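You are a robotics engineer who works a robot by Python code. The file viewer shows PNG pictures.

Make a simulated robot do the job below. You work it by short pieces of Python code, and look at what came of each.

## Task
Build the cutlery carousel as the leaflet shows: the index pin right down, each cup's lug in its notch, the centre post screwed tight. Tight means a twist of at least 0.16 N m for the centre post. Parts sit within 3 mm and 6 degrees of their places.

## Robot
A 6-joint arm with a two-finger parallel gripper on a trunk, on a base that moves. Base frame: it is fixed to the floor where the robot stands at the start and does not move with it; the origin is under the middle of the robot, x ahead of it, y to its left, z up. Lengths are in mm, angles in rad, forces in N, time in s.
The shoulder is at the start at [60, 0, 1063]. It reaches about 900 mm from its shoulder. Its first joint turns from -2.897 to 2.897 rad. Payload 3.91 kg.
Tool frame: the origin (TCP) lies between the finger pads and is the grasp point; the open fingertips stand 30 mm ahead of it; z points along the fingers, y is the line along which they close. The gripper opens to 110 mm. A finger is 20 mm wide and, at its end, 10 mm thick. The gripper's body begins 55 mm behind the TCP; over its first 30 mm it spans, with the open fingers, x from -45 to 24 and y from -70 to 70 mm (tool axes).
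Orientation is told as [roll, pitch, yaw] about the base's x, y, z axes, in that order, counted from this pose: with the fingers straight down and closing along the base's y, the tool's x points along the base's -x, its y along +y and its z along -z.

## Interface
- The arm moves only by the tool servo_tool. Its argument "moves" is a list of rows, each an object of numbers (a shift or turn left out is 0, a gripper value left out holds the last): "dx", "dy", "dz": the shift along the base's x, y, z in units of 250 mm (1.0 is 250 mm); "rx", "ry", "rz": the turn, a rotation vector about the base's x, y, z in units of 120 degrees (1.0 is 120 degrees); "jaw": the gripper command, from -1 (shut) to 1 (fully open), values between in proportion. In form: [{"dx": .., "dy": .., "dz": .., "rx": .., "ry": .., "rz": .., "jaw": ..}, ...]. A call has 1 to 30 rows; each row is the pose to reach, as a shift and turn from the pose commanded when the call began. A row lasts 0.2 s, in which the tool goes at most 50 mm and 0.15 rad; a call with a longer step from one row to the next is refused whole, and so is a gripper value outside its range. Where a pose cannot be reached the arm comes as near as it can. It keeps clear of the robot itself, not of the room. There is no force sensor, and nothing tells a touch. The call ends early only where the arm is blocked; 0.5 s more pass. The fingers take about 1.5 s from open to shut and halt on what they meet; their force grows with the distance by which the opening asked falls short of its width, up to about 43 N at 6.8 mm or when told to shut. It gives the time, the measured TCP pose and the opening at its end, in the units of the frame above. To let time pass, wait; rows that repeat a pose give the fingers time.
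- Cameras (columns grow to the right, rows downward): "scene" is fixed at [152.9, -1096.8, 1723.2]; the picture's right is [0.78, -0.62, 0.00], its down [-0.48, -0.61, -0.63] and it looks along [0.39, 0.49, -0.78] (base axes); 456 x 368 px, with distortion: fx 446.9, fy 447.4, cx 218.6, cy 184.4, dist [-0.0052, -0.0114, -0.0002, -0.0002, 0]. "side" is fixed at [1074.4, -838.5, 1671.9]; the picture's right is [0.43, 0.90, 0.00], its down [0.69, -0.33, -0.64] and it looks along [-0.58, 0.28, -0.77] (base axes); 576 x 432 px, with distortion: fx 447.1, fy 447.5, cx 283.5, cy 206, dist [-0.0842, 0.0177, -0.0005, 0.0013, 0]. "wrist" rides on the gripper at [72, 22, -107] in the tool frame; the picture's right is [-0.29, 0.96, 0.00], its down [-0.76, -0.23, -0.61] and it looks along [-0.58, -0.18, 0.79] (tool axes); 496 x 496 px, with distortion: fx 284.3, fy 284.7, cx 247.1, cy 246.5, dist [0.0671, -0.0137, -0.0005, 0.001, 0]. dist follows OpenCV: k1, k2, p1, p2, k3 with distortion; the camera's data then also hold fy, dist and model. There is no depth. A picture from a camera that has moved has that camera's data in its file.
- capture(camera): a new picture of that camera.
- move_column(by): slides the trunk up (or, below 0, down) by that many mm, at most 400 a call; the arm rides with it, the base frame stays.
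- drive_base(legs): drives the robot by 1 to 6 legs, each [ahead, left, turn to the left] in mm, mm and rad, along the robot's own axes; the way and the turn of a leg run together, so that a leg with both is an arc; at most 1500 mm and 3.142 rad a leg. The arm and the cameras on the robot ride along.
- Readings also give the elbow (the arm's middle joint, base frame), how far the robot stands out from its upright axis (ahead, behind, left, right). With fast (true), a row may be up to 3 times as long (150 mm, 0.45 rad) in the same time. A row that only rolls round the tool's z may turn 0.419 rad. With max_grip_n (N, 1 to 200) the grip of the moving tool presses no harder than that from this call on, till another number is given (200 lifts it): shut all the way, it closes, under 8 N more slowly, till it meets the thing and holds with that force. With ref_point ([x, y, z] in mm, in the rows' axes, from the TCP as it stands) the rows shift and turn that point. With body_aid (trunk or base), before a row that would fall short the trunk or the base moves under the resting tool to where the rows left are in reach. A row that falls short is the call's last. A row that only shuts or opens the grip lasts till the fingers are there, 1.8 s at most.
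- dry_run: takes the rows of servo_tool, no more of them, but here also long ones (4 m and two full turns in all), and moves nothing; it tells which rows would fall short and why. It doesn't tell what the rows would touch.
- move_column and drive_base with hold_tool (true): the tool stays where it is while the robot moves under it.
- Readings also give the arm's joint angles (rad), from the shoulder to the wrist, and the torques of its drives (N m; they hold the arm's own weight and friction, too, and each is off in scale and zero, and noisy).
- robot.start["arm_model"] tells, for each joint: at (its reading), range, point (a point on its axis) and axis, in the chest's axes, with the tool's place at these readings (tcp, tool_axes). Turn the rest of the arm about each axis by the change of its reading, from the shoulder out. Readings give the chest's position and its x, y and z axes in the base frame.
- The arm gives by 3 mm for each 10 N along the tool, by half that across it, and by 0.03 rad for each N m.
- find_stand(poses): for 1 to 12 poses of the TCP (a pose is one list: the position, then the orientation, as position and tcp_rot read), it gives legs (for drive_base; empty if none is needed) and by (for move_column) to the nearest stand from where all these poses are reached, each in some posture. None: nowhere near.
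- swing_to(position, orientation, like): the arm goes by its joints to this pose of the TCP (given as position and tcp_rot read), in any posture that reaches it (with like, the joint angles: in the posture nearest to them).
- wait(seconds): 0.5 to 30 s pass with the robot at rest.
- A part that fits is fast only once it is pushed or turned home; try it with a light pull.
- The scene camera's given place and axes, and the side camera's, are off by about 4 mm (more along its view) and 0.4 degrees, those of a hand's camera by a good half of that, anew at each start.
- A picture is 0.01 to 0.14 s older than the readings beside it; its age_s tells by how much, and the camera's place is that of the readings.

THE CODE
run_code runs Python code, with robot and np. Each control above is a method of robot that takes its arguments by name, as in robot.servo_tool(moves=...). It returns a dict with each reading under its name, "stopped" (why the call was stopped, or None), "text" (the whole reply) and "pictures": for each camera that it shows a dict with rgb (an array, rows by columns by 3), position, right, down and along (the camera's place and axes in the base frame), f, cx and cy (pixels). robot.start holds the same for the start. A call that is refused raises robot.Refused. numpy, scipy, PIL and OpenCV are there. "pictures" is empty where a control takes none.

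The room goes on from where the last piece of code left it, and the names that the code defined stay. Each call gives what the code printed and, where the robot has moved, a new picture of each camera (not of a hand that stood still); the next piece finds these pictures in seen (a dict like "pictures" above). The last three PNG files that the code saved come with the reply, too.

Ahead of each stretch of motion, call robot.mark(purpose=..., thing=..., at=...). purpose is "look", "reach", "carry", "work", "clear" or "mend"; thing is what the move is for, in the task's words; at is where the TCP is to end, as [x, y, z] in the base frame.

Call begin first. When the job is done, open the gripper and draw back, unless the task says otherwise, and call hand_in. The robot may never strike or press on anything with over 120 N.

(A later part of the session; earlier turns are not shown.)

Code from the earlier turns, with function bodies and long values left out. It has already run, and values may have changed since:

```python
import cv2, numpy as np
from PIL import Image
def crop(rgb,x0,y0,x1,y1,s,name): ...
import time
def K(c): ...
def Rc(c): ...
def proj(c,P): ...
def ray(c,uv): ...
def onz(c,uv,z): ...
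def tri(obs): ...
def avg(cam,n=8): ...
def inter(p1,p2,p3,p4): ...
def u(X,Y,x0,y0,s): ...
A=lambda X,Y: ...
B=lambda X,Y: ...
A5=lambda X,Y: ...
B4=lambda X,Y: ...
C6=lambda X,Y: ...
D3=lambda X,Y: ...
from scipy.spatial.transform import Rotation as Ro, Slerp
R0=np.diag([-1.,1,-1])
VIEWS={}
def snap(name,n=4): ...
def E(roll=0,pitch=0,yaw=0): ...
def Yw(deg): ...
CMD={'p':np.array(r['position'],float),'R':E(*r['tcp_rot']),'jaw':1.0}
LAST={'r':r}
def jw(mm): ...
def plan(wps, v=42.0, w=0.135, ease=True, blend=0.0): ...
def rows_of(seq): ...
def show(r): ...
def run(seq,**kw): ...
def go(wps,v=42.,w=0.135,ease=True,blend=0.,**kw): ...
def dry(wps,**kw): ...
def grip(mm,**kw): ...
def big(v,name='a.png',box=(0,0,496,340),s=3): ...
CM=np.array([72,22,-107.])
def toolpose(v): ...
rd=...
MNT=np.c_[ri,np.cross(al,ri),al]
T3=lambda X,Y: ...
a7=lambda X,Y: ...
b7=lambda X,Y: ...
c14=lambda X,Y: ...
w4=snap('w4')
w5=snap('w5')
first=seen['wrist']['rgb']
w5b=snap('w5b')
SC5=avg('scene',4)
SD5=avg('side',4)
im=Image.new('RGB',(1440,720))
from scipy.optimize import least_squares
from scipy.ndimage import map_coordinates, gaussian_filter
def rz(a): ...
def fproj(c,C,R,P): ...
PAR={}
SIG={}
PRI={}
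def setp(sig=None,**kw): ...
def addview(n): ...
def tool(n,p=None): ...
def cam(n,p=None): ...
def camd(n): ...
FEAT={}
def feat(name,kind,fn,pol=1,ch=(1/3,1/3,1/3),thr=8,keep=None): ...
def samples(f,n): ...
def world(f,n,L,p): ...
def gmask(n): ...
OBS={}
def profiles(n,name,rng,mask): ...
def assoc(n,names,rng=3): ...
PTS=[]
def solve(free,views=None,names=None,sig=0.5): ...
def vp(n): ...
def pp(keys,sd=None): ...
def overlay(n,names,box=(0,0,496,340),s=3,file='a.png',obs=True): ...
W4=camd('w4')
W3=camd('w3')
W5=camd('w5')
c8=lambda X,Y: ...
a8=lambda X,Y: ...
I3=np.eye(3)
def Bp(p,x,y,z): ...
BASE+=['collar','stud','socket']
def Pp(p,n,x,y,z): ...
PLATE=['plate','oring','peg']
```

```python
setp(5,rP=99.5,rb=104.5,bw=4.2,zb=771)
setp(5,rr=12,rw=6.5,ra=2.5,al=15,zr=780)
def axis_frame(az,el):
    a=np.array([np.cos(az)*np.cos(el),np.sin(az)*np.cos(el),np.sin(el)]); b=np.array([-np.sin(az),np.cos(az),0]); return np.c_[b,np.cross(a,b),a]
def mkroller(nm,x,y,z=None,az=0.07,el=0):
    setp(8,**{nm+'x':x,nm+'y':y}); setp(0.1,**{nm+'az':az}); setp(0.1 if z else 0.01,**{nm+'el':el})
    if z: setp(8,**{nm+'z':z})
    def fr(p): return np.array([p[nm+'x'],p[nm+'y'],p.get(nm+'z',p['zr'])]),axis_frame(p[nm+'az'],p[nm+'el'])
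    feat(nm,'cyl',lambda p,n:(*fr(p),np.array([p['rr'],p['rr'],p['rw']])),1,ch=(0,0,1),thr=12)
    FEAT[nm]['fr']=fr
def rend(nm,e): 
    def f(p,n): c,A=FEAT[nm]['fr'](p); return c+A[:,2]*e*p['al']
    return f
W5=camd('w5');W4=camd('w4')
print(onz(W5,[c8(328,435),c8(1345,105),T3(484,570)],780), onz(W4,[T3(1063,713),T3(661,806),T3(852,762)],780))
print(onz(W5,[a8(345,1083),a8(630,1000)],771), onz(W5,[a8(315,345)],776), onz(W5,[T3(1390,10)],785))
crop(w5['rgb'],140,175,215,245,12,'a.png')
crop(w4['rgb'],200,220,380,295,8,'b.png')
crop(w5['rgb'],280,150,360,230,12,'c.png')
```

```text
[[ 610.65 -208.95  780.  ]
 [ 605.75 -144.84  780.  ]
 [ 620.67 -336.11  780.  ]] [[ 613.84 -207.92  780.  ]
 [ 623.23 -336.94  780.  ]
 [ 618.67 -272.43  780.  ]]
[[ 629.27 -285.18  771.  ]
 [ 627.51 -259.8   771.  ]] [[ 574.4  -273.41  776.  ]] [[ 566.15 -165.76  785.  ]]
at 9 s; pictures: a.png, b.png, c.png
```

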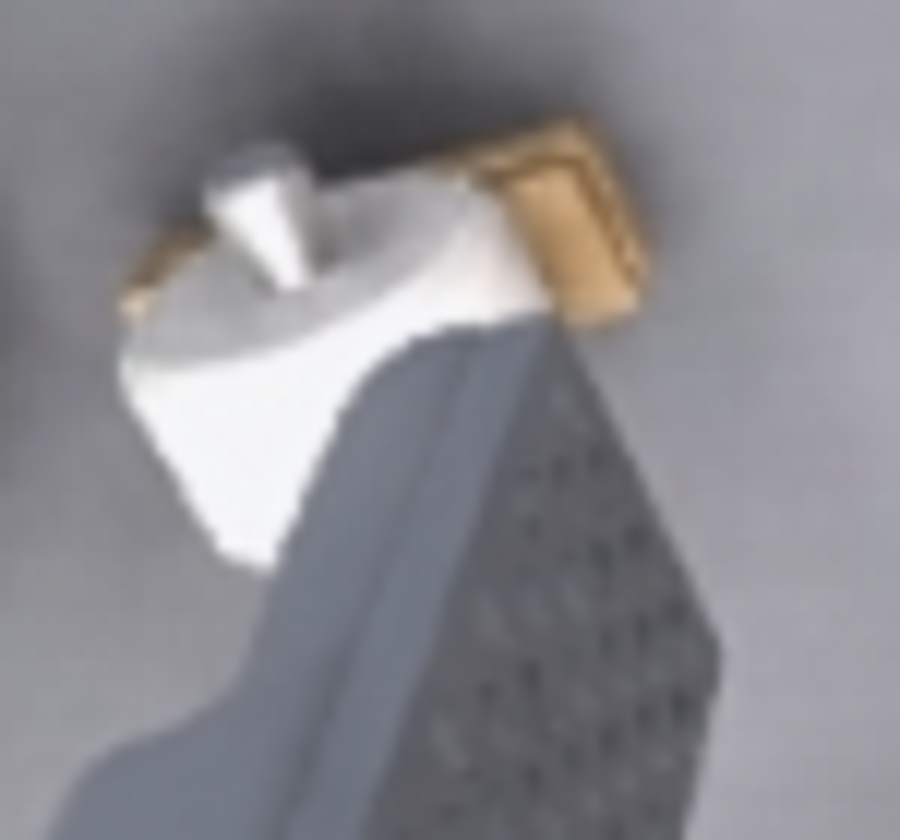

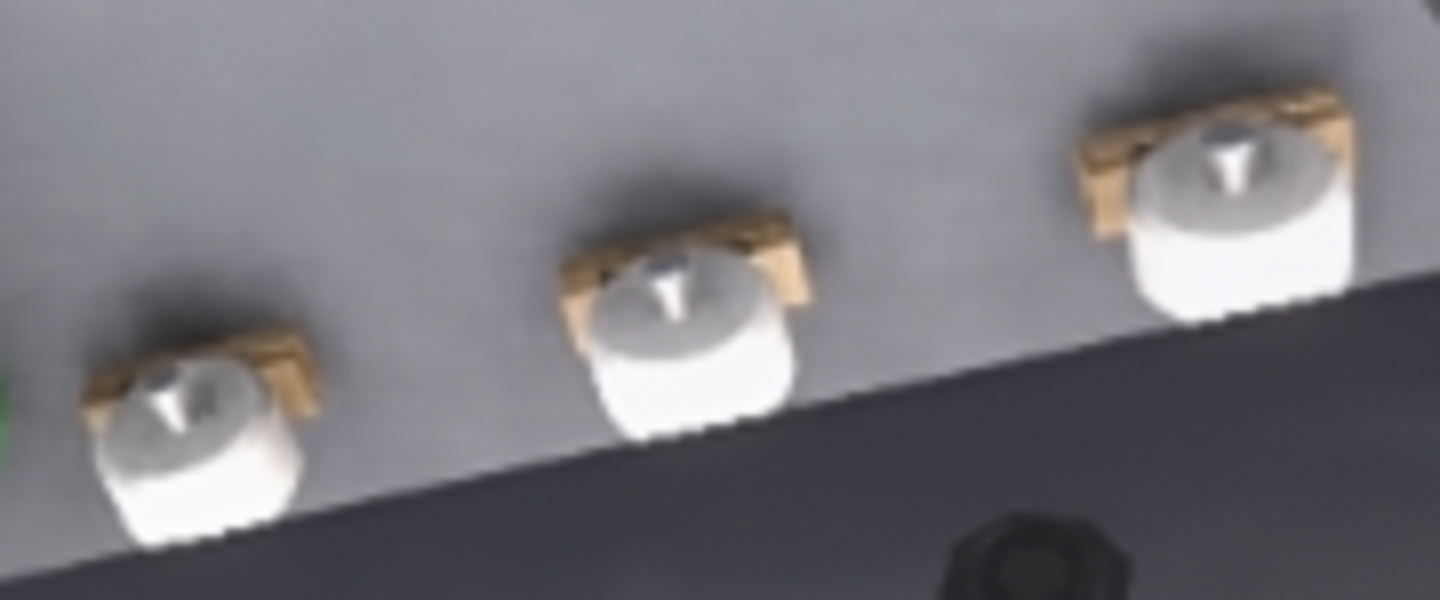

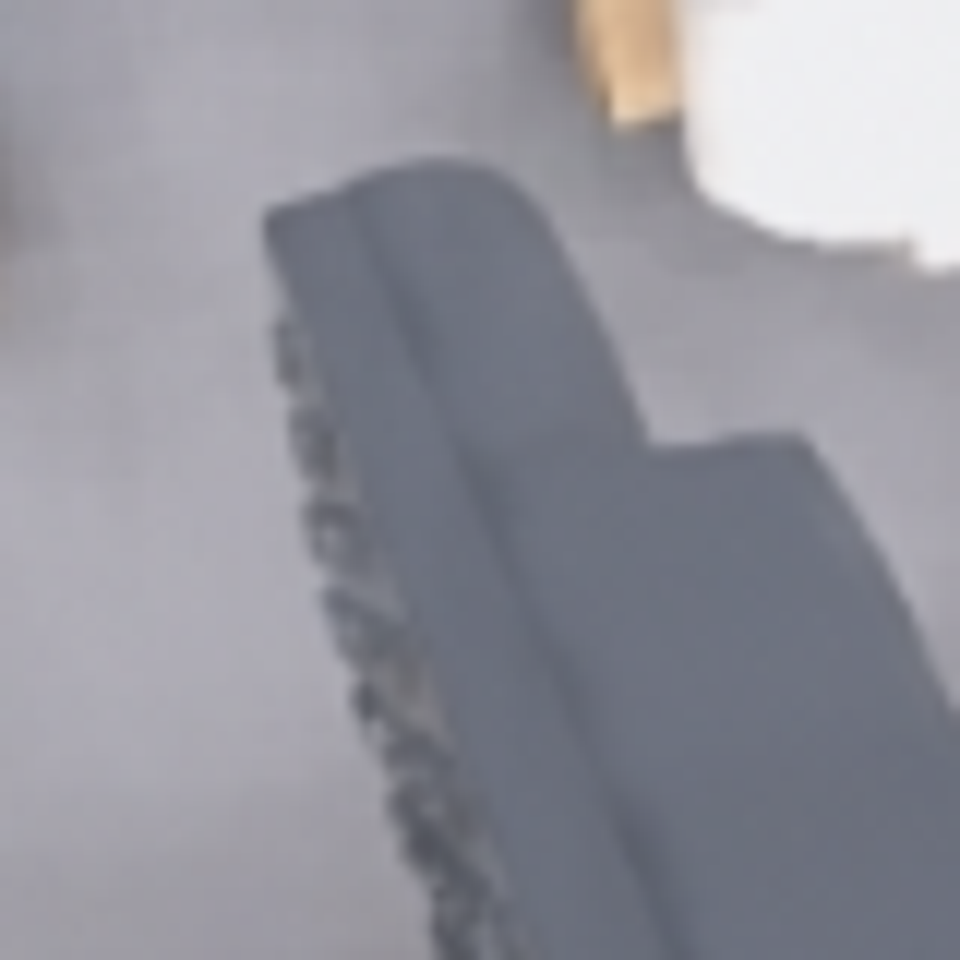

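```python
setp(0.5,hw=10); setp(0.7,fo=0); setp(0.3,fz=30)
def tip(sx,sy):
    def f(p,n):
        t,R=tool(n,p); return t+R@[sx*p['hw'],sy*(VIEWS[n].get('open',110)/2+p['fo']),p['fz']]
    return f
PTS.clear()
PTS+= [('w2',tip(1,-1),u(537,170,90,195,10),.4),('w2',tip(-1,-1),u(711,448,90,195,10),.4),('w2',tip(1,1),u(172,157,335,135,9),.4),('w2',tip(-1,1),u(195,487,335,135,9),1.2),
 ('w5',tip(1,-1),u(557,312,140,175,12),.5),('w5',tip(-1,-1),u(724,650,140,175,12),.5),('w5',tip(1,1),u(262,212,280,150,12),.4)]
PAR['zr']=PRI['zr']=783
mkroller('r1',619.5,-144.3); mkroller('r2',624,-208.3); mkroller('r4',633,-336)
b8=lambda X,Y:u(X,Y,200,220,8)
PTS+=[('w4',rend('r2',-1),b8(1229,135),.4),('w4',rend('r4',-1),b8(161,385),.4),('w5',rend('r2',-1),c8(330,433),.4),('w5',rend('r1',-1),c8(1345,106),.4),('w5',rend('r4',-1),u(258,172,140,175,12),.4),('w5',rend('r2',1),c8(350,765),.7),('w5',rend('r1',1),c8(1284,503),.7)]
mkroller('r3',574.5,-273.4,776,az=np.radians(-15),el=np.radians(50)); SIG['r3az']=SIG['r3el']=.3
PTS+=[('w5',rend('r3',1),a8(311,523),.4)]
ROL=['r1','r2','r3','r4']
def rp(nm): return [nm+k for k in ('x','y','z','az','el') if nm+k in PAR]
GEO='bx by th zp ri ro pt pa pb zb rb bl bw zc rc zs rs sx sy zk rk px py pth zt rP rI rO zg rg'.split()
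MOUNT='mx my mz ma mb mc hw fo fz'.split()
RG='rr rw al zr'.split()+sum([rp(k) for k in ROL],[])
VF={'w0':['socket','plate'],'w2':PLATE+['blkR'],'w3':[b for b in BASE if b!='stud']+PLATE,'w4':BASE+['plate','r2','r4'],'w5':['blkF']+ROL}
t0=time.time()
for rng in (5,3,2):
    for n,f in VF.items(): assoc(n,f,rng)
    o=solve(GEO+MOUNT+RG+sum([vp(n) for n in VF],[])); print(o[:2],time.time()-t0)
pp(GEO,o[2]);pp(MOUNT,o[2]);pp(RG,o[2])
for n in VF: pp(vp(n)); print('    tool',tool(n)[0])
overlay('w5',VF['w5'],(130,0,496,240),4,'a.png');overlay('w4',VF['w4'],file='b.png');
```

```text
(1223, 0.16501584085183066) 5.886898040771484
(1209, 0.14864886834990554) 8.506157875061035
(1208, 0.14386292868726072) 12.404560565948486
bx=453.58±0.65  by=-230.33±0.56  th=0.0742  zp=792.37±0.98  ri=64.44±0.21  ro=85.44±0.28  pt=6.16±0.04  pa=2.74±0.03  pb=2.91±0.03  zb=768.59±1.00  rb=104.93±0.31  bl=19.92±0.07  bw=3.98±0.04  zc=790.85±1.00  rc=13.76±0.06  zs=827.73±1.02  rs=2.92±0.05  sx=-60.05±0.23  sy=-59.96±0.22  zk=795.60±1.11  rk=8.94±0.06  px=472.97±0.66  py=-474.74±0.63  pth=-0.7092  zt=794.64±0.96  rP=100.01±0.29  rI=85.13±0.27  rO=10.81±0.07  zg=791.80±0.97  rg=8.56±0.08
mx=-2.09±0.43  my=-0.06±0.26  mz=0.87±0.79  ma=0.0032  mb=0.0005  mc=0.0004  hw=9.74±0.13  fo=0.97±0.27  fz=29.96±0.30
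rr=11.93±0.07  rw=6.16±0.08  al=13.25±0.13  zr=778.50±1.08  r1x=622.24±0.93  r1y=-143.11±0.88  r1az=0.1015  r1el=-0.0112  r2x=626.98±0.91  r2y=-207.97±0.68  r2az=0.0701  r2el=-0.0066  r3x=578.67±0.78  r3y=-274.24±0.55  r3z=771.41±1.35  r3az=-0.2547  r3el=0.8727  r4x=636.62±0.91  r4y=-336.60±0.61  r4az=0.0483  r4el=-0.0068
w0.x=0.72  w0.y=0.38  w0.z=-0.59  w0.a=0.0001  w0.b=-0.0001  w0.c=0.0002
    tool [ 166.03 -394.45 1036.77]
w2.x=-0.23  w2.y=-1.06  w2.z=0.25  w2.a=0.0001  w2.b=0.0009  w2.c=-0.0003
    tool [ 463.27 -481.91  905.43]
w3.x=-0.22  w3.y=0.55  w3.z=0.12  w3.a=0.0001  w3.b=-0.0007  w3.c=0.0003
    tool [ 447.15 -302.71  895.02]
w4.x=-1.27  w4.y=0.08  w4.z=-0.44  w4.a=-0.0003  w4.b=0.0003  w4.c=0.0002
    tool [ 517.25 -284.68  884.36]
w5.x=0.59  w5.y=0.17  w5.z=0.97  w5.a=-0.0002  w5.b=-0.0003  w5.c=-0.0004
    tool [ 622.98 -277.09  850.85]
at 9 s; pictures: a.png, b.png
```

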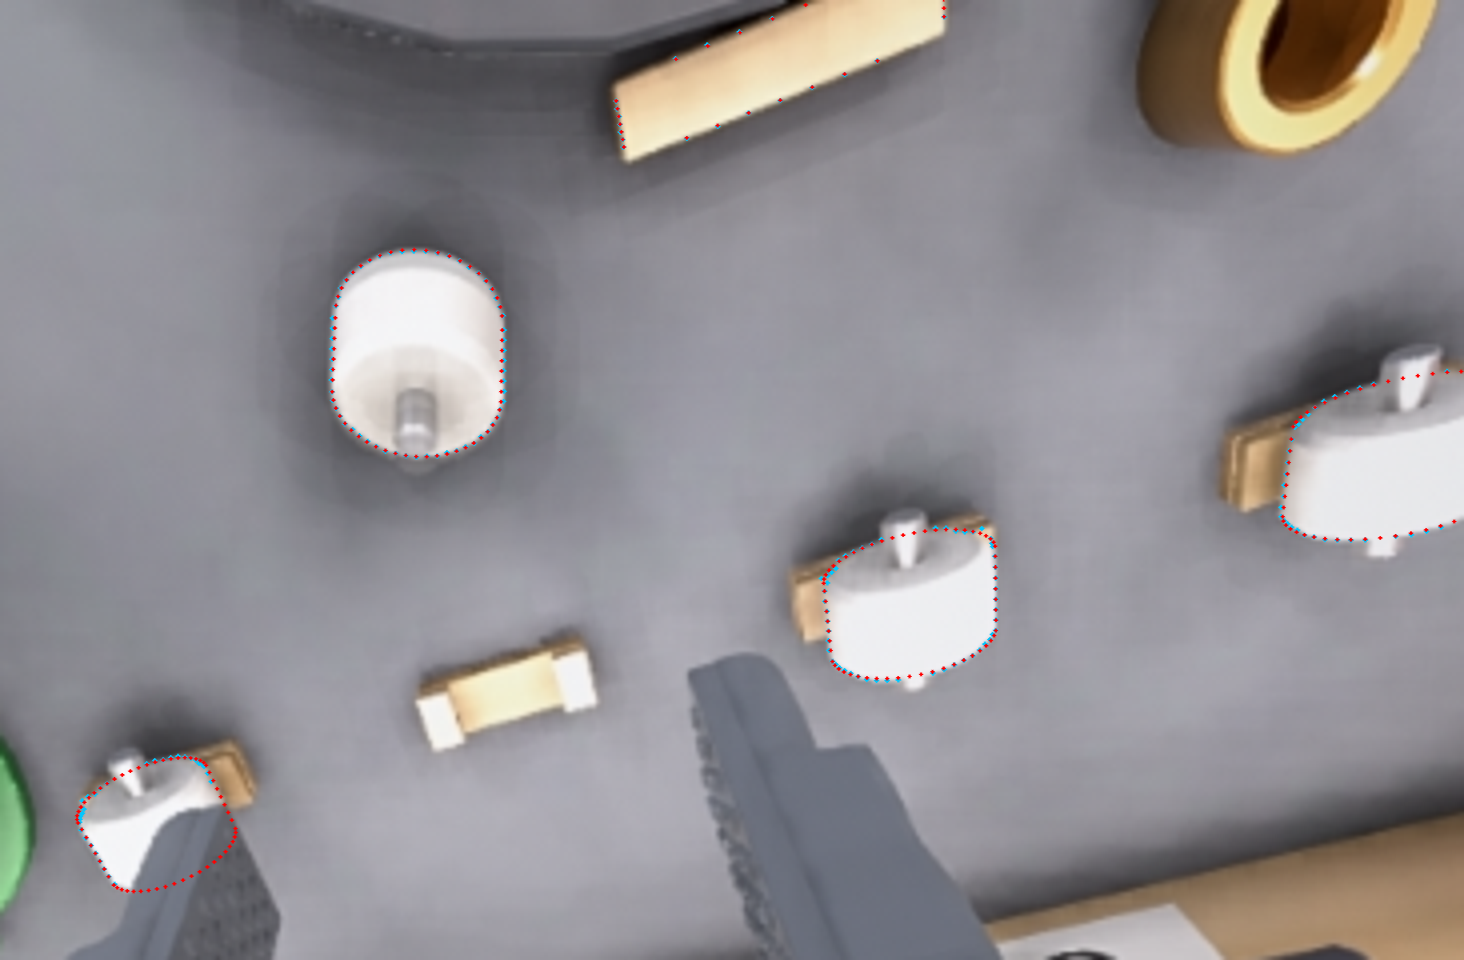

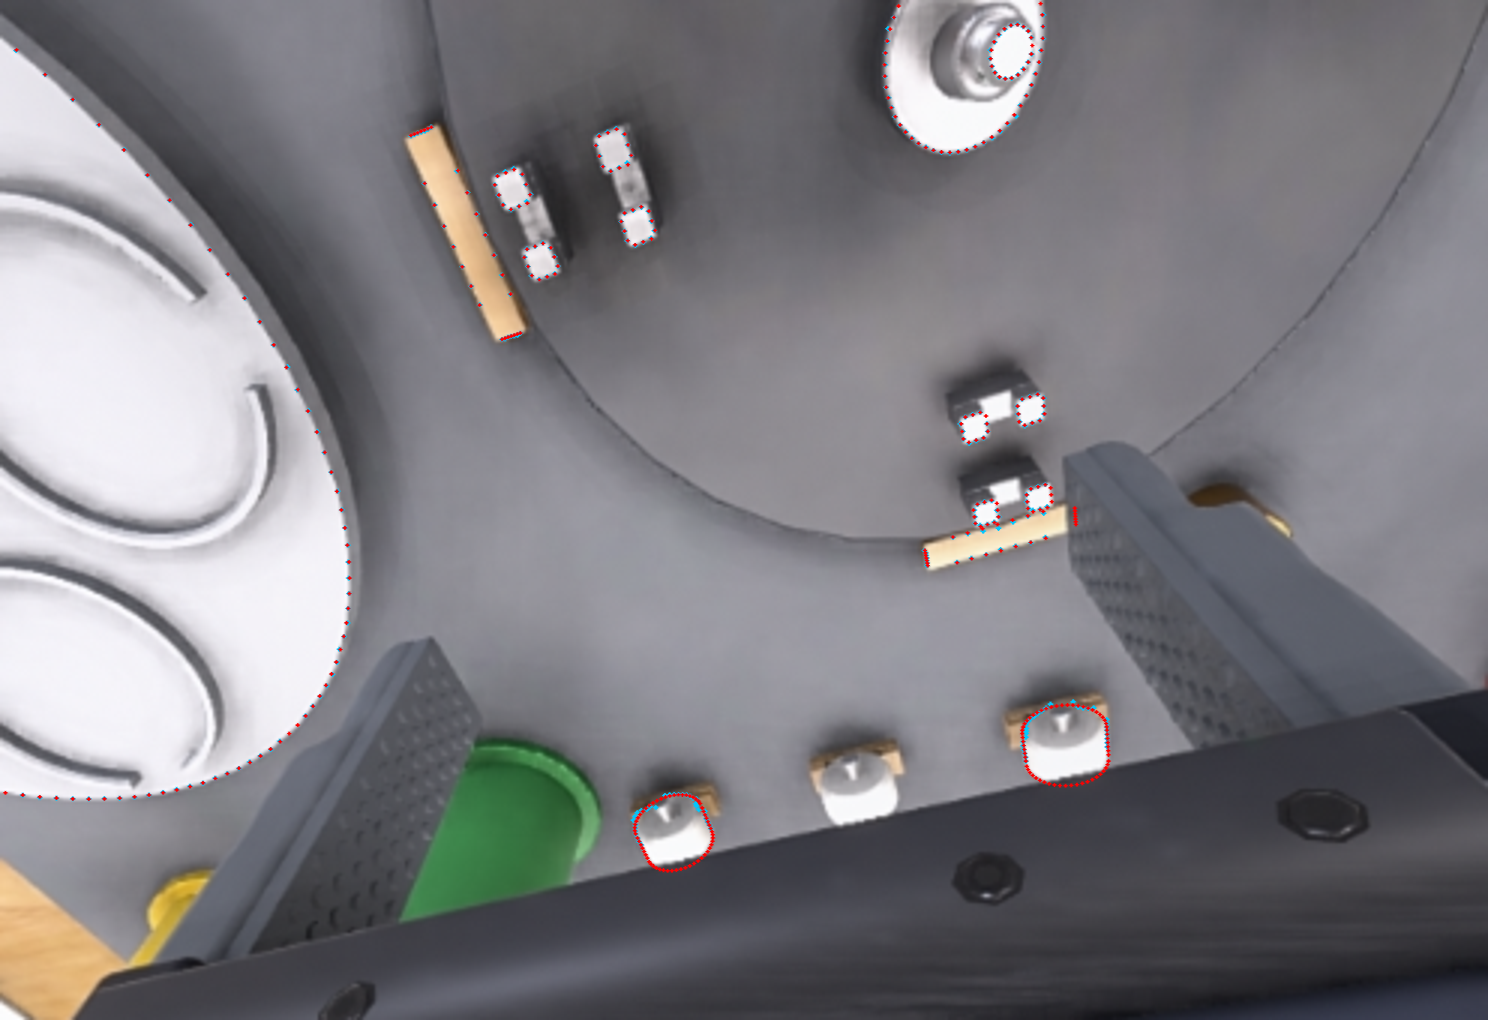

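```python
def look(name,feats,free=(),rngs=(4,2),hide=None,**kw):
    v=snap(name); r=LAST['r']; v['open']=r['opening']; v['cmd']=(CMD['p'].copy(),CMD['R']); v['q']=r['joint angles']; v['tau']=r['joint torques']; v.update(kw)
    if hide: v['hide']=hide
    addview(name)
    d=(np.array(r['position'])-v['tp'])/2
    rv=Ro.from_matrix(E(*r['tcp_rot']).as_matrix()@R0@v['tR'].T).as_rotvec()/2
    setp(0.55,**{name+'.'+a:d[i] for i,a in enumerate('xyz')}); setp(0.0007,**{name+'.'+a:rv[i] for i,a in enumerate('abc')})
    VF[name]=list(feats)
    if feats: refit(name,free,rngs)
    return v
def refit(name,free=(),rngs=(4,2)):
    for k in [k for k in OBS if k[0]==name and k[1] not in VF[name]]: OBS.pop(k)
    for rng in rngs:
        assoc(name,VF[name],rng); o=solve(vp(name)+list(free),views=[name])
    t,R=tool(name); v=VIEWS[name]
    print(name,o[:2],'tool',t,np.round(Ro.from_matrix(R@R0).as_euler('xyz'),4).tolist(),'minus cmd',t-v['cmd'][0])
    if free: pp(free,o[2])
    return o
for n,(p,e) in list(rd.items())+[('w4',([516.9,-283.4,885.7],[-0.005,0,0.07])),('w5',([623.9,-275.4,850.1],[0.003,0.001,0.07]))]:
    v=VIEWS[n]; d=(np.array(p)-v['tp'])/2; rv=Ro.from_matrix(E(*e).as_matrix()@R0@v['tR'].T).as_rotvec()/2
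    for i,a in enumerate('xyz'): PRI[n+'.'+a]=d[i]; SIG[n+'.'+a]=.55
    for i,a in enumerate('abc'): PRI[n+'.'+a]=rv[i]; SIG[n+'.'+a]=.0007
def allfree(): return GEO+MOUNT+RG+sum([vp(n) for n in VF],[])
o=solve(allfree()); pp(GEO,o[2]);pp(MOUNT,o[2]);pp(RG,o[2])
W3,W4,W5=camd('w3'),camd('w4'),camd('w5')
print('slot floor',tri([(W3,c14(535,279)),(W4,T3(1009,391))]), 'base top', tri([(W3,c14(275,243)),(W4,T3(948,394))]))
for z in (766,768,770,772): print(z,onz(W5,[a8(345,1083),a8(630,1000)],z).mean(0))
Y0=E(0,0,PAR['th'])
robot.mark(purpose='reach',thing='roller',at=[627,-208,804])
r=go([([628.5,-215,845],Y0,50),([629.5,-206.5,820],Y0,44)],v=30,blend=0.7)
v=look('w6',['blkF','r1','r2','r3']); overlay('w6',VF['w6']);
```

```text
bx=453.44±0.51  by=-229.60±0.36  th=0.0741  zp=792.17±0.88  ri=64.61±0.15  ro=85.66±0.21  pt=6.18±0.04  pa=2.75±0.03  pb=2.92±0.03  zb=768.30±0.88  rb=105.21±0.21  bl=19.97±0.06  bw=3.99±0.04  zc=790.64±0.89  rc=13.80±0.05  zs=827.60±0.94  rs=2.93±0.05  sx=-60.23±0.18  sy=-60.10±0.17  zk=795.66±1.00  rk=8.95±0.06  px=472.84±0.52  py=-474.61±0.41  pth=-0.7095  zt=794.48±0.86  rP=100.25±0.19  rI=85.33±0.20  rO=10.83±0.07  zg=791.65±0.87  rg=8.57±0.08
mx=-2.15±0.42  my=-0.03±0.23  mz=0.81±0.78  ma=0.0031  mb=0.0008  mc=0.0010  hw=9.73±0.12  fo=0.98±0.26  fz=29.96±0.30
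rr=11.94±0.06  rw=6.18±0.08  al=13.26±0.13  zr=778.28±0.98  r1x=622.48±0.70  r1y=-142.27±0.64  r1az=0.1009  r1el=-0.0114  r2x=627.24±0.68  r2y=-207.23±0.46  r2az=0.0695  r2el=-0.0066  r3x=578.85±0.58  r3y=-273.62±0.36  r3z=771.24±1.27  r3az=-0.2544  r3el=0.8703  r4x=636.91±0.69  r4y=-336.11±0.43  r4az=0.0491  r4el=-0.0068
slot floor (array([ 514.97, -221.25,  783.72]), [0.2, 0.2]) base top (array([ 516.41, -233.27,  771.36]), [0.2, 0.2])
766 [ 633.39 -272.58  766.  ]
768 [ 632.54 -272.44  768.  ]
770 [ 631.69 -272.31  770.  ]
772 [ 630.84 -272.17  772.  ]
t 10.5 pos [627.2, -207.3, 819.4] rot [-0.002, 0.006, 0.075] open 44.1 stop None | cmd [ 629.5 -206.5  820. ] [0.0, 0.0, 0.0741]
  q [-0.162, 1.033, 0.0, 1.281, 0.0, 0.831, 0.082] tau [0.6, -18.98, 0.48, -2.82, 0.17, -0.02, -0.16]
w6 (177, 0.3359688086841889) tool [ 627.94 -206.85  820.01] [-0.001, 0.0047, 0.074] minus cmd [-1.56 -0.35  0.01]
at 11 s; pictures: scene, wrist, side, a.png
```

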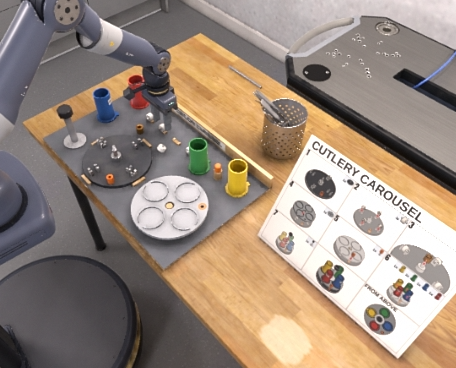

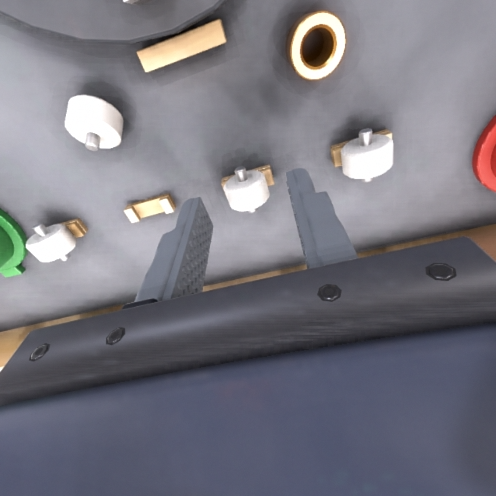

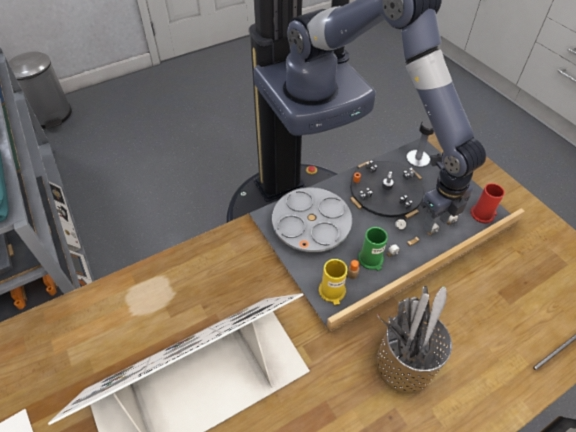

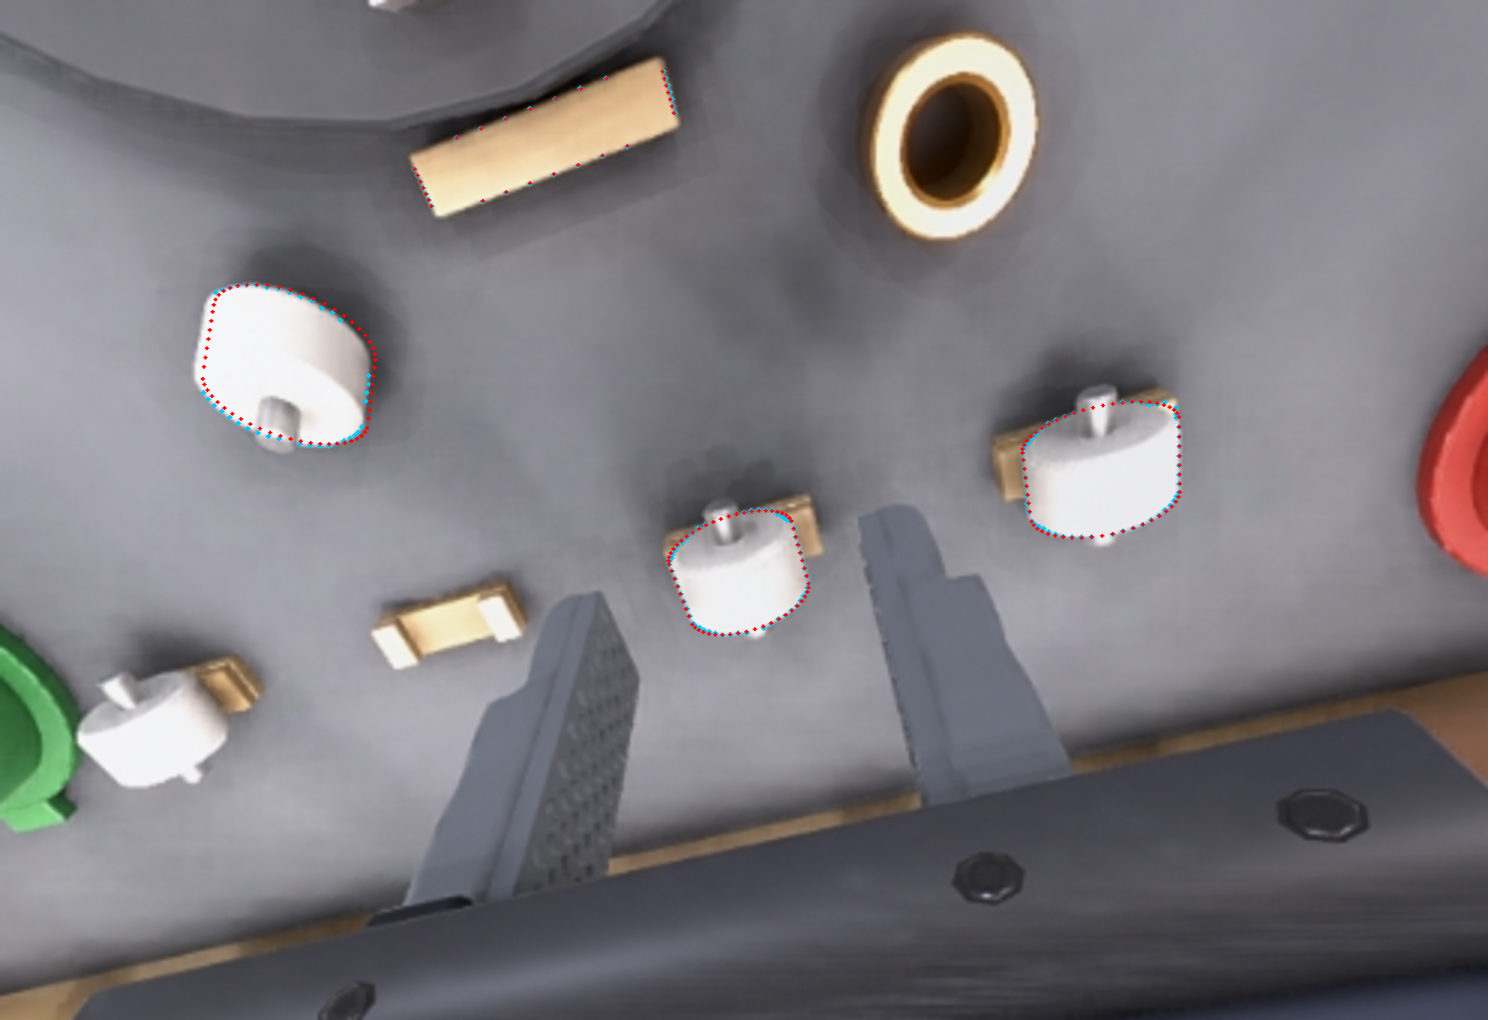

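```python
W6=camd('w6')
print('chock',tri([(W5,a8(345,1083)),(W6,T3(394,644))]),tri([(W5,a8(630,1000)),(W6,T3(499,618))]))
print('bush',tri([(W5,T3(1388,5)),(W6,T3(954,138))]))
setp(6,ux=568,uy=-166,uz=783,ru=10.5,rv=6)
feat('bushtop','circ',lambda p,n:(np.array([p['ux'],p['uy'],p['uz']]),I3,np.array([p['ru'],p['ru'],0])),1,ch=(0,1,0),thr=15)
feat('bushin','circ',lambda p,n:(np.array([p['ux'],p['uy'],p['uz']]),I3,np.array([p['rv'],p['rv'],0])),-1,ch=(0,1,0),thr=15)
q=tri([(W5,T3(1388,5)),(W6,T3(954,138))])[0]; setp(6,ux=q[0],uy=q[1],uz=q[2])
VF['w6']+=['r4','bushtop','bushin']; VF['w5']+=['bushtop','bushin']
GEO+='ux uy uz ru rv'.split()
PTS+=[('w6',tip(1,-1),T3(599,591),.6),('w6',tip(-1,-1),T3(640,678),.6),('w6',tip(1,1),T3(858,517),.6),('w6',rend('r3',1),T3(276,438),.7),('w6',rend('r2',-1),T3(719,509),.7),('w6',rend('r1',-1),T3(1097,393),.7),('w6',rend('r4',-1),T3(114,683),.7)]
for rng in (4,2):
    for n in ('w5','w6'): assoc(n,VF[n],rng)
    o=solve(allfree())
pp(GEO,o[2]);pp(MOUNT,o[2]);pp(RG,o[2]); print(tool('w6')[0])
overlay('w6',VF['w6'],(0,0,420,280),3.5);
```

```text
chock (array([ 634.36, -285.72,  765.36]), [0.2, 0.2]) (array([ 631.22, -259.54,  768.97]), [0.0, 0.0])
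bush (array([ 569.34, -164.52,  782.54]), [0.7, 0.7])
bx=453.19±0.44  by=-229.74±0.30  th=0.0745  zp=792.50±0.78  ri=64.53±0.14  ro=85.56±0.18  pt=6.17±0.04  pa=2.74±0.03  pb=2.92±0.03  zb=768.65±0.77  rb=105.10±0.18  bl=19.98±0.05  bw=4.00±0.03  zc=790.98±0.80  rc=13.78±0.05  zs=828.02±0.86  rs=2.92±0.05  sx=-60.16±0.17  sy=-60.01±0.15  zk=795.86±0.91  rk=8.95±0.06  px=472.65±0.47  py=-474.57±0.39  pth=-0.7091  zt=794.87±0.76  rP=100.23±0.17  rI=85.33±0.19  rO=10.83±0.06  zg=792.04±0.78  rg=8.57±0.08  ux=570.18±0.49  uy=-165.03±0.38  uz=783.86±0.82  ru=10.57±0.04  rv=7.17±0.04
mx=-1.95±0.37  my=0.13±0.20  mz=0.61±0.69  ma=0.0039  mb=0.0004  mc=0.0008  hw=9.74±0.11  fo=1.10±0.21  fz=29.97±0.29
rr=11.84±0.04  rw=6.02±0.05  al=13.12±0.11  zr=778.36±0.80  r1x=621.95±0.56  r1y=-142.60±0.44  r1az=0.0994  r1el=-0.0202  r2x=626.83±0.54  r2y=-207.31±0.34  r2az=0.0769  r2el=-0.0218  r3x=578.06±0.47  r3y=-273.50±0.30  r3z=774.20±0.81  r3az=-0.2500  r3el=0.8837  r4x=636.54±0.54  r4y=-336.19±0.37  r4az=0.0344  r4el=-0.0237
[ 627.7  -207.04  819.73]
at 11 s; pictures: a.png
```

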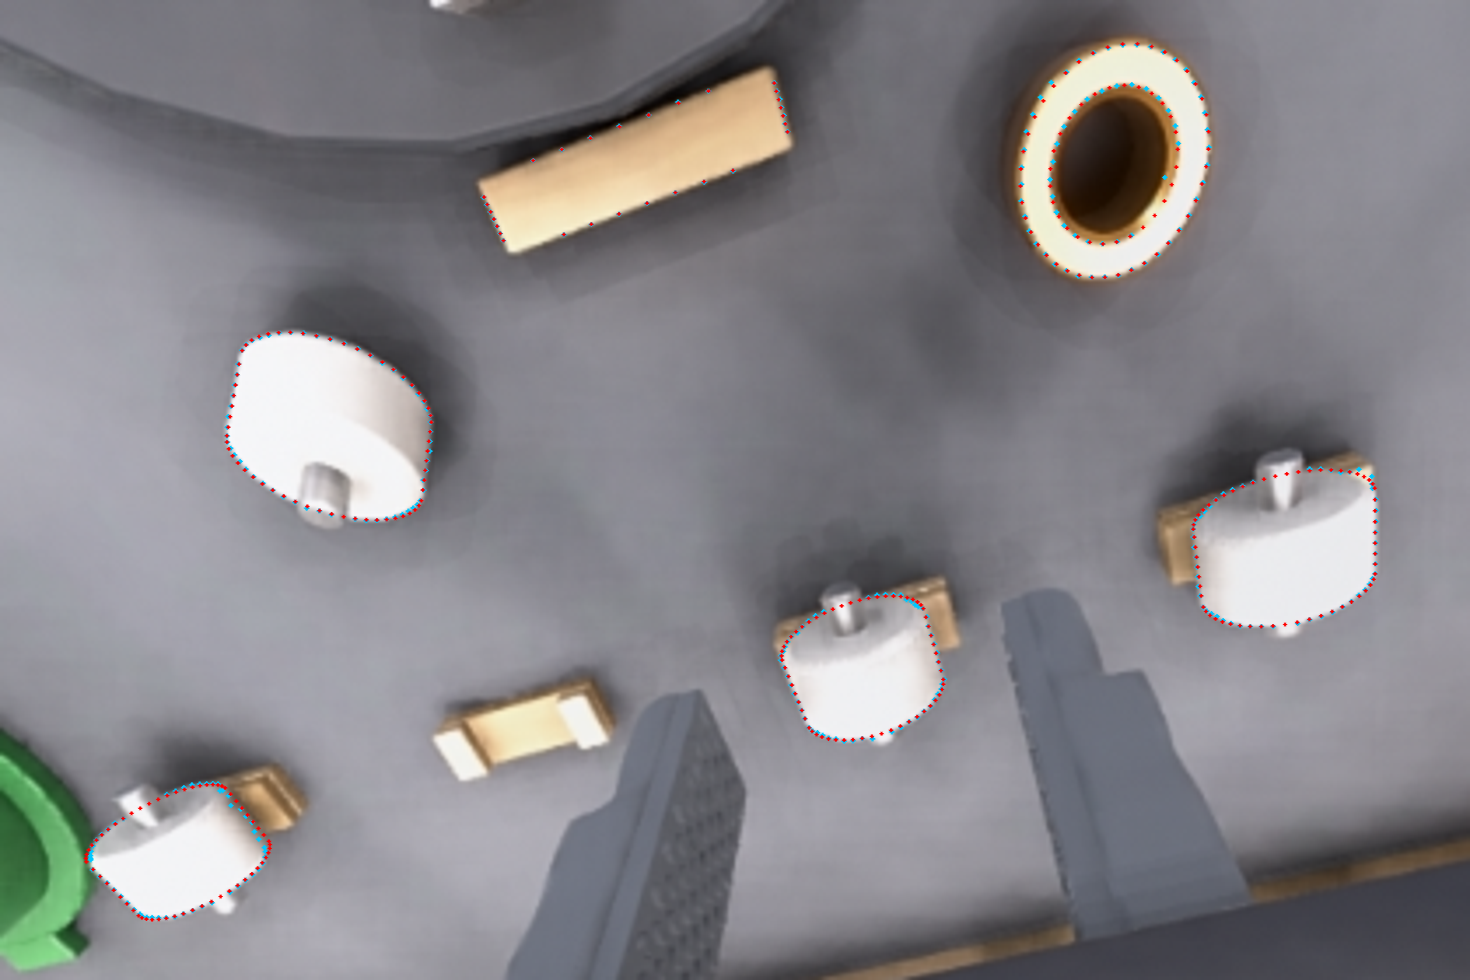

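```python
go([([628.7,-206.8,802.8],Y0,34)],v=12)
grip(0,max_grip_n=18)
v=look('w7',['blkF','r1','r3','r4','bushtop','bushin']); overlay('w7',VF['w7']+['r2'],(100,20,420,280),4);
```

```text
t 11.3 pos [627.3, -207.8, 802.3] rot [-0.002, 0.006, 0.076] open 34.2 stop None | cmd [ 628.7 -206.8  802.8] [0.0, 0.0, 0.0741]
  q [-0.161, 1.07, 0.0, 1.276, 0.0, 0.801, 0.08] tau [-0.38, -20.02, 0.72, -2.31, -0.03, -0.03, -0.02]
t 12.3 pos [628.2, -206.5, 802.6] rot [0.003, 0.004, 0.075] open 23.1 stop None | cmd [ 628.7 -206.8  802.8] [0.0, 0.0, 0.0741]
  q [-0.161, 1.068, 0.0, 1.274, 0.005, 0.801, 0.077] tau [0.66, -19.3, 0.7, -2.54, -0.06, 0.15, -0.13]
w7 (261, 0.24999454596502982) tool [ 627.73 -207.59  802.32] [0.0018, 0.0043, 0.074] minus cmd [-0.97 -0.79 -0.48]
at 12 s; pictures: scene, wrist, side, a.png
```

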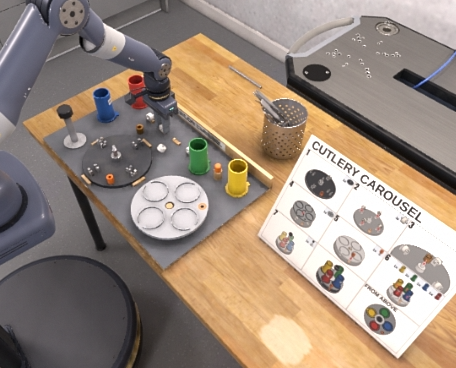

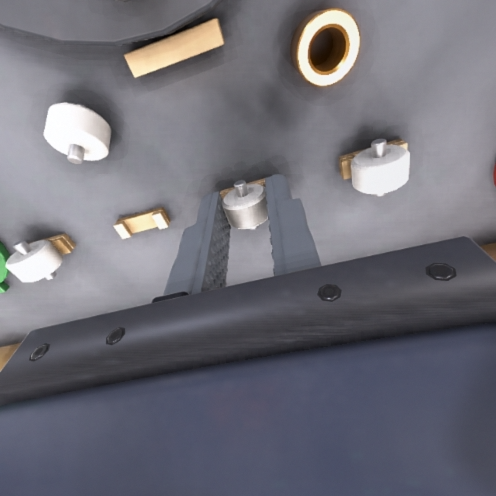

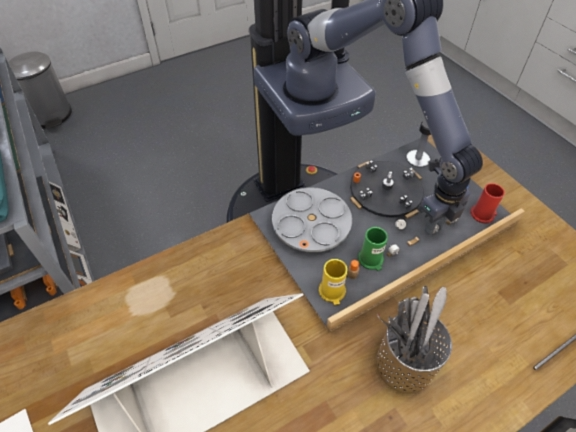

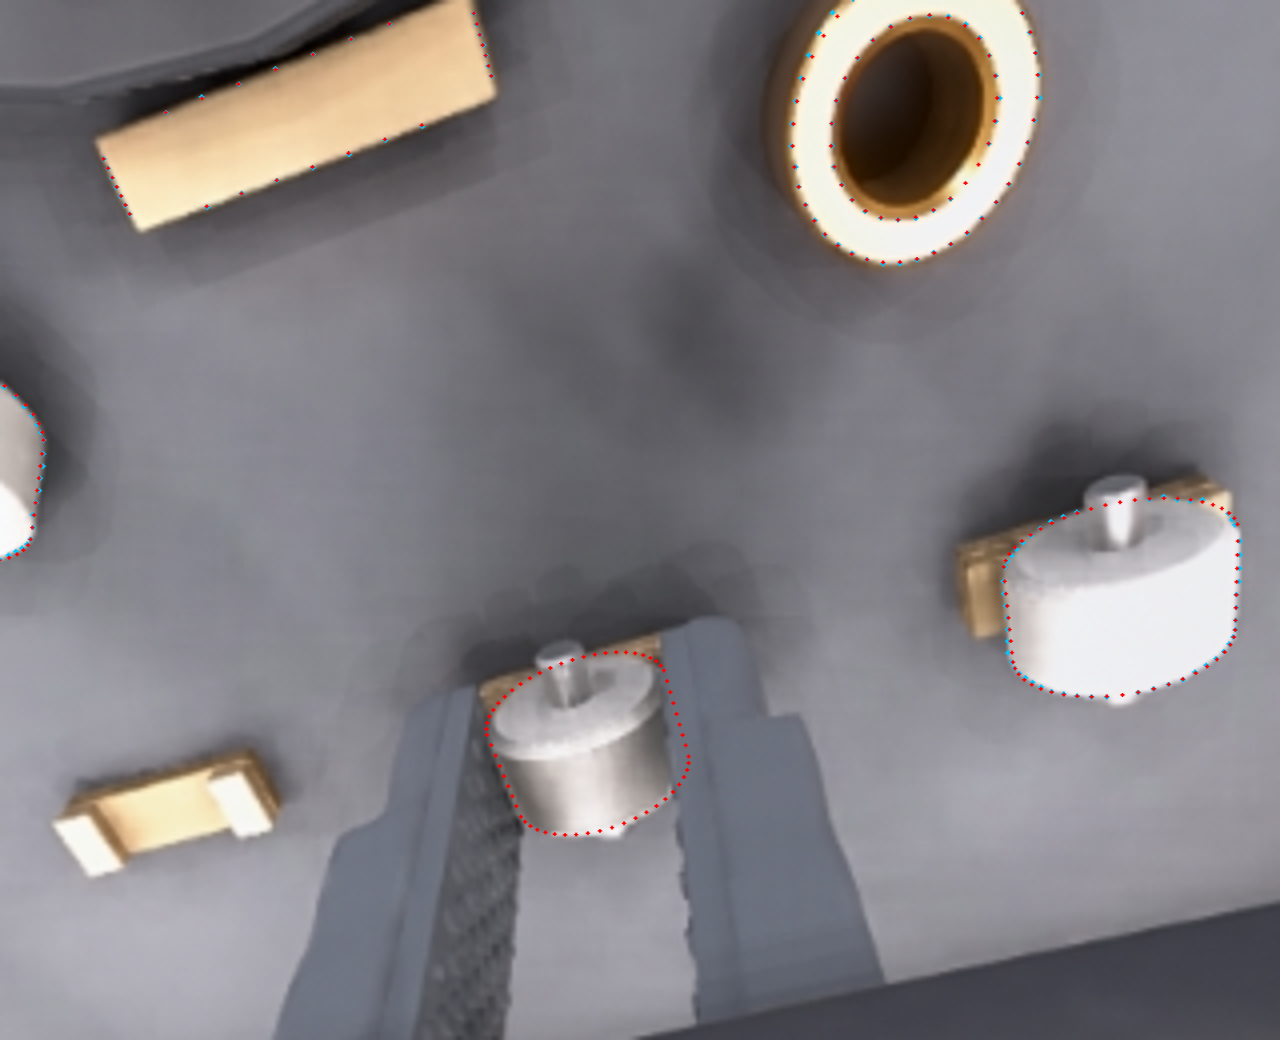

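```python
def intool(n,P): t,R=tool(n); return R.T@(np.array(P)-t)
def rolc(nm): return FEAT[nm]['fr'](PAR)[0]
H=intool('w7',rolc('r2')); print(H)
def fork(i): return Bp(PAR,75*np.cos(i*np.pi/2),75*np.sin(i*np.pi/2),786.3)
def tcp_for(P,H,R): return np.array(P)-R.as_matrix()@R0@H
T=tcp_for(fork(2),H,Y0); print(T)
robot.mark(purpose='carry',thing='roller to the near fork',at=T.round().tolist())
OFF=np.array([-1.5,-1.0,0])
hv=T-OFF+[0,0,22]
go([([628.7,-206.8,840],Y0,None,30),([590,-211,878],Y0),([415,-232,878],Y0),([hv[0],hv[1],862],Y0,None,30),(hv,Y0,None,20)],blend=0.7)
v=look('w8',[]); overlay('w8',BASE);
```

```text
[ 0.77  0.3  23.96]
[ 379.19 -235.57  810.26]
t 15.0 pos [380.3, -234.6, 832.2] rot [0.001, 0.003, 0.071] open 23.1 stop None | cmd [ 380.69 -234.57  832.26] [0.0, 0.0, 0.0741]
  q [-0.199, 0.672, 0.0, 2.164, 0.007, 0.307, 0.113] tau [-0.17, -11.94, 0.56, -0.09, 0.02, -0.09, -0.03]
at 15 s; pictures: scene, wrist, side, a.png
```

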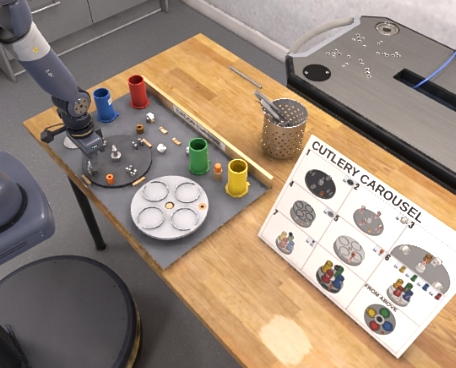

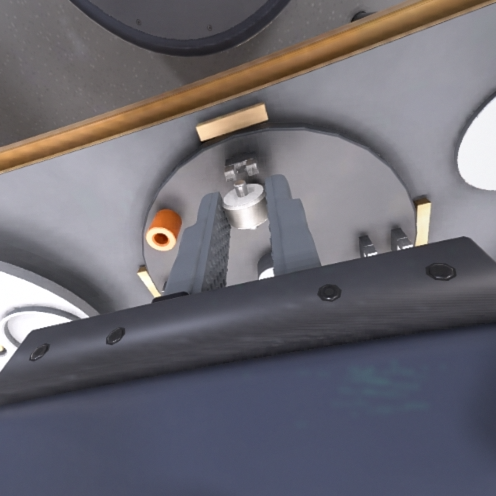

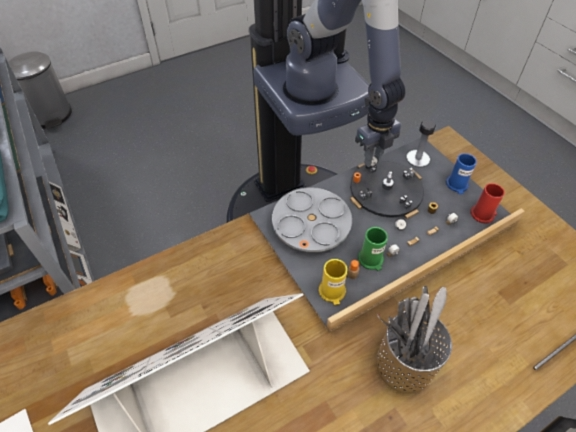

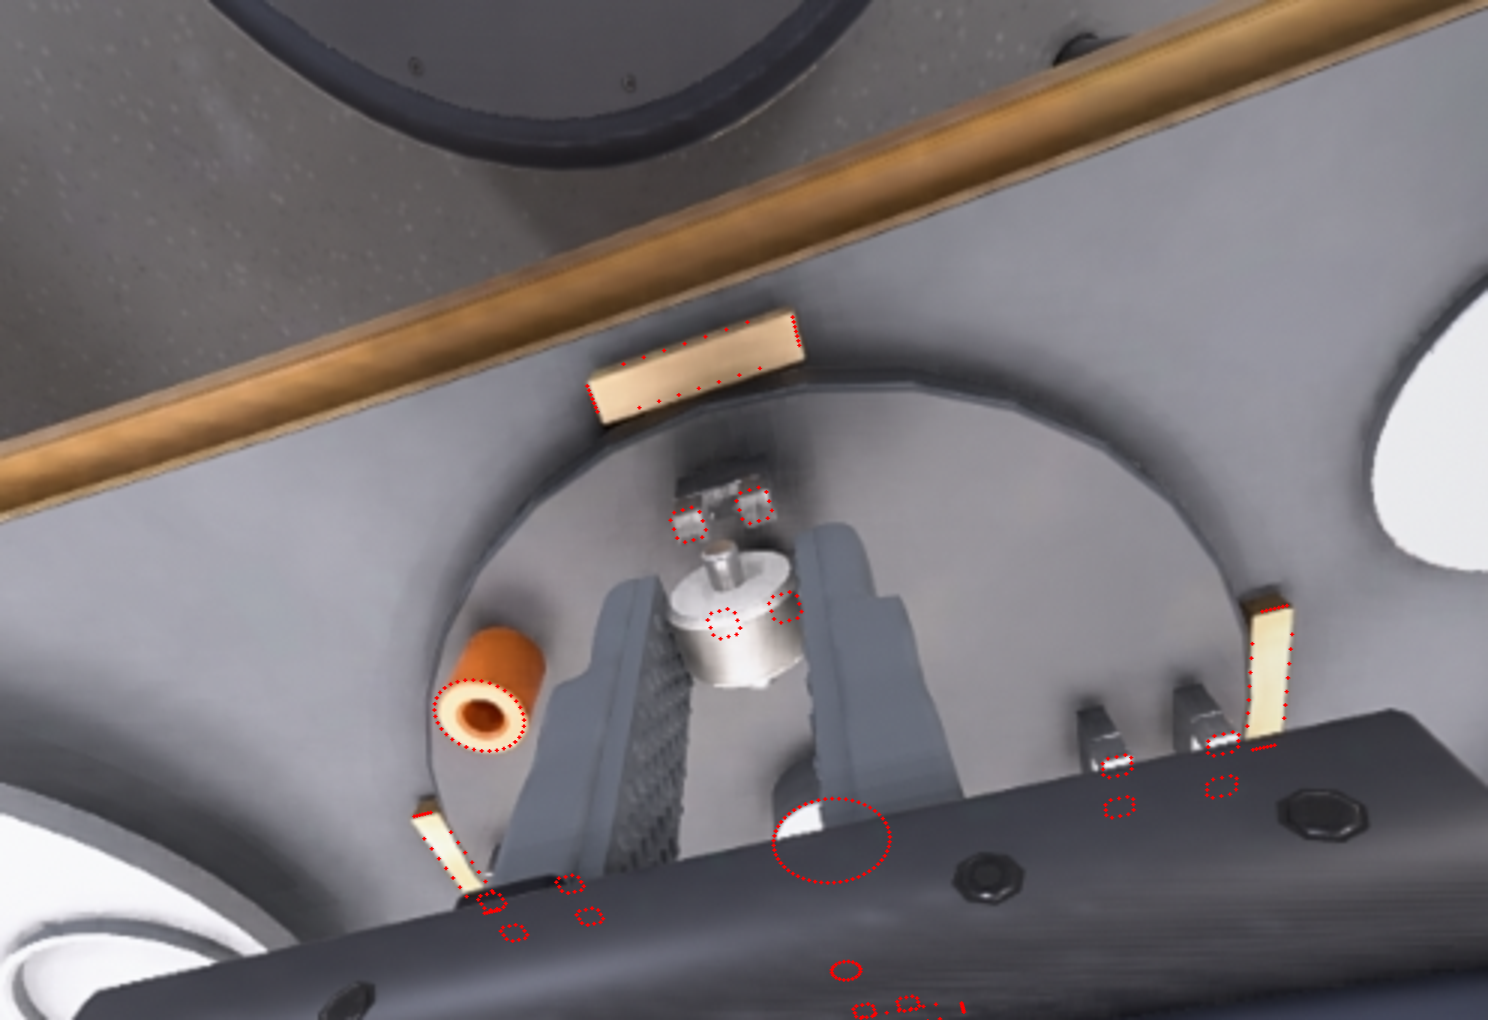

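```python
setp(0.7,kx=0,ky=0); setp(0.01,kth=0); GEO+=['kx','ky','kth']
for i,nm in enumerate('FLNR'):
    def fn(p,n,i=i):
        A=rz(p['th']+p['kth']+i*np.pi/2); return np.array([p['bx']+p['kx'],p['by']+p['ky'],p['zb']])+A@[p['rb'],0,0],A,np.array([p['bw'],p['bl'],0])
    FEAT['blk'+nm]['fn']=fn
VF['w8']=['blkN','blkL','blkR','socket','collar','plate','prNro1','prNro-1']
refit('w8',rngs=(3,2))
o=solve(allfree()); pp(GEO,o[2]);pp(MOUNT,o[2]);pp(RG,o[2])
H=intool('w7',rolc('r2')); t,R=tool('w8'); print('H',H,'roller',t+R@H,'fork',fork(2))
def held(nm,H,axis=(1,0,0)):
    a=np.array(axis,float)
    setp(2,**{nm+'x':H[0],nm+'y':H[1],nm+'z':H[2]}); setp(0.03,**{nm+'az':np.arctan2(a[1],a[0]),nm+'el':np.arcsin(a[2])})
    def fr(p,n):
        t,R=tool(n,p); return t+R@[p[nm+'x'],p[nm+'y'],p[nm+'z']],R@axis_frame(p[nm+'az'],p[nm+'el'])
    feat(nm,'cyl',lambda p,n:(*fr(p,n),np.array([p['rr'],p['rr'],p['rw']])),0,ch=(0,0,1),thr=12)
    feat(nm+'ax','cyl',lambda p,n:(*fr(p,n),np.array([2.5,2.5,p['al']])),0,keep=lambda L:np.abs(L[:,2])>.55)
    FEAT[nm]['fr']=fr
held('h',H)
a=overlay('w8',['h','hax','prNro1','prNro-1'],(205,145,285,240),9,None); b=overlay('w7',['h','hax'],(205,145,285,240),9,None)
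Image.fromarray(np.hstack([a,b])).save('a.png')
```

```text
w8 (123, 0.16127947078233193) tool [ 380.1  -235.58  831.99] [0.0008, 0.0024, 0.0737] minus cmd [-0.59 -1.01 -0.27]
bx=453.37±0.41  by=-229.62±0.25  th=0.0740  zp=792.79±0.75  ri=64.47±0.11  ro=85.47±0.14  pt=6.16±0.03  pa=2.74±0.03  pb=2.92±0.03  zb=768.65±0.75  rb=105.06±0.15  bl=20.00±0.04  bw=4.01±0.02  zc=791.15±0.77  rc=13.78±0.04  zs=828.04±0.82  rs=2.92±0.05  sx=-60.01±0.13  sy=-59.97±0.13  zk=795.58±0.75  rk=8.95±0.04  px=472.84±0.45  py=-474.42±0.36  pth=-0.7094  zt=794.90±0.74  rP=100.24±0.15  rI=85.35±0.17  rO=10.84±0.06  zg=792.04±0.76  rg=8.57±0.08  ux=570.50±0.46  uy=-164.85±0.31  uz=783.80±0.79  ru=10.60±0.04  rv=7.21±0.03  kx=0.17±0.09  ky=0.02±0.07  kth=-0.0001
mx=-1.84±0.37  my=0.09±0.18  mz=0.64±0.69  ma=0.0036  mb=-0.0004  mc=0.0008  hw=9.74±0.11  fo=1.11±0.21  fz=29.97±0.29
rr=11.87±0.03  rw=5.93±0.05  al=13.19±0.10  zr=778.28±0.76  r1x=622.36±0.51  r1y=-142.38±0.35  r1az=0.1021  r1el=-0.0276  r2x=627.25±0.49  r2y=-207.19±0.29  r2az=0.0762  r2el=-0.0264  r3x=578.38±0.44  r3y=-273.43±0.27  r3z=774.31±0.77  r3az=-0.2433  r3el=0.8949  r4x=636.92±0.49  r4y=-336.14±0.34  r4az=0.0274  r4el=-0.0359
H [ 0.66  0.28 24.18] roller [ 379.74 -235.17  807.64] fork [ 378.58 -235.17  786.3 ]
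at 15 s; pictures: a.png
```

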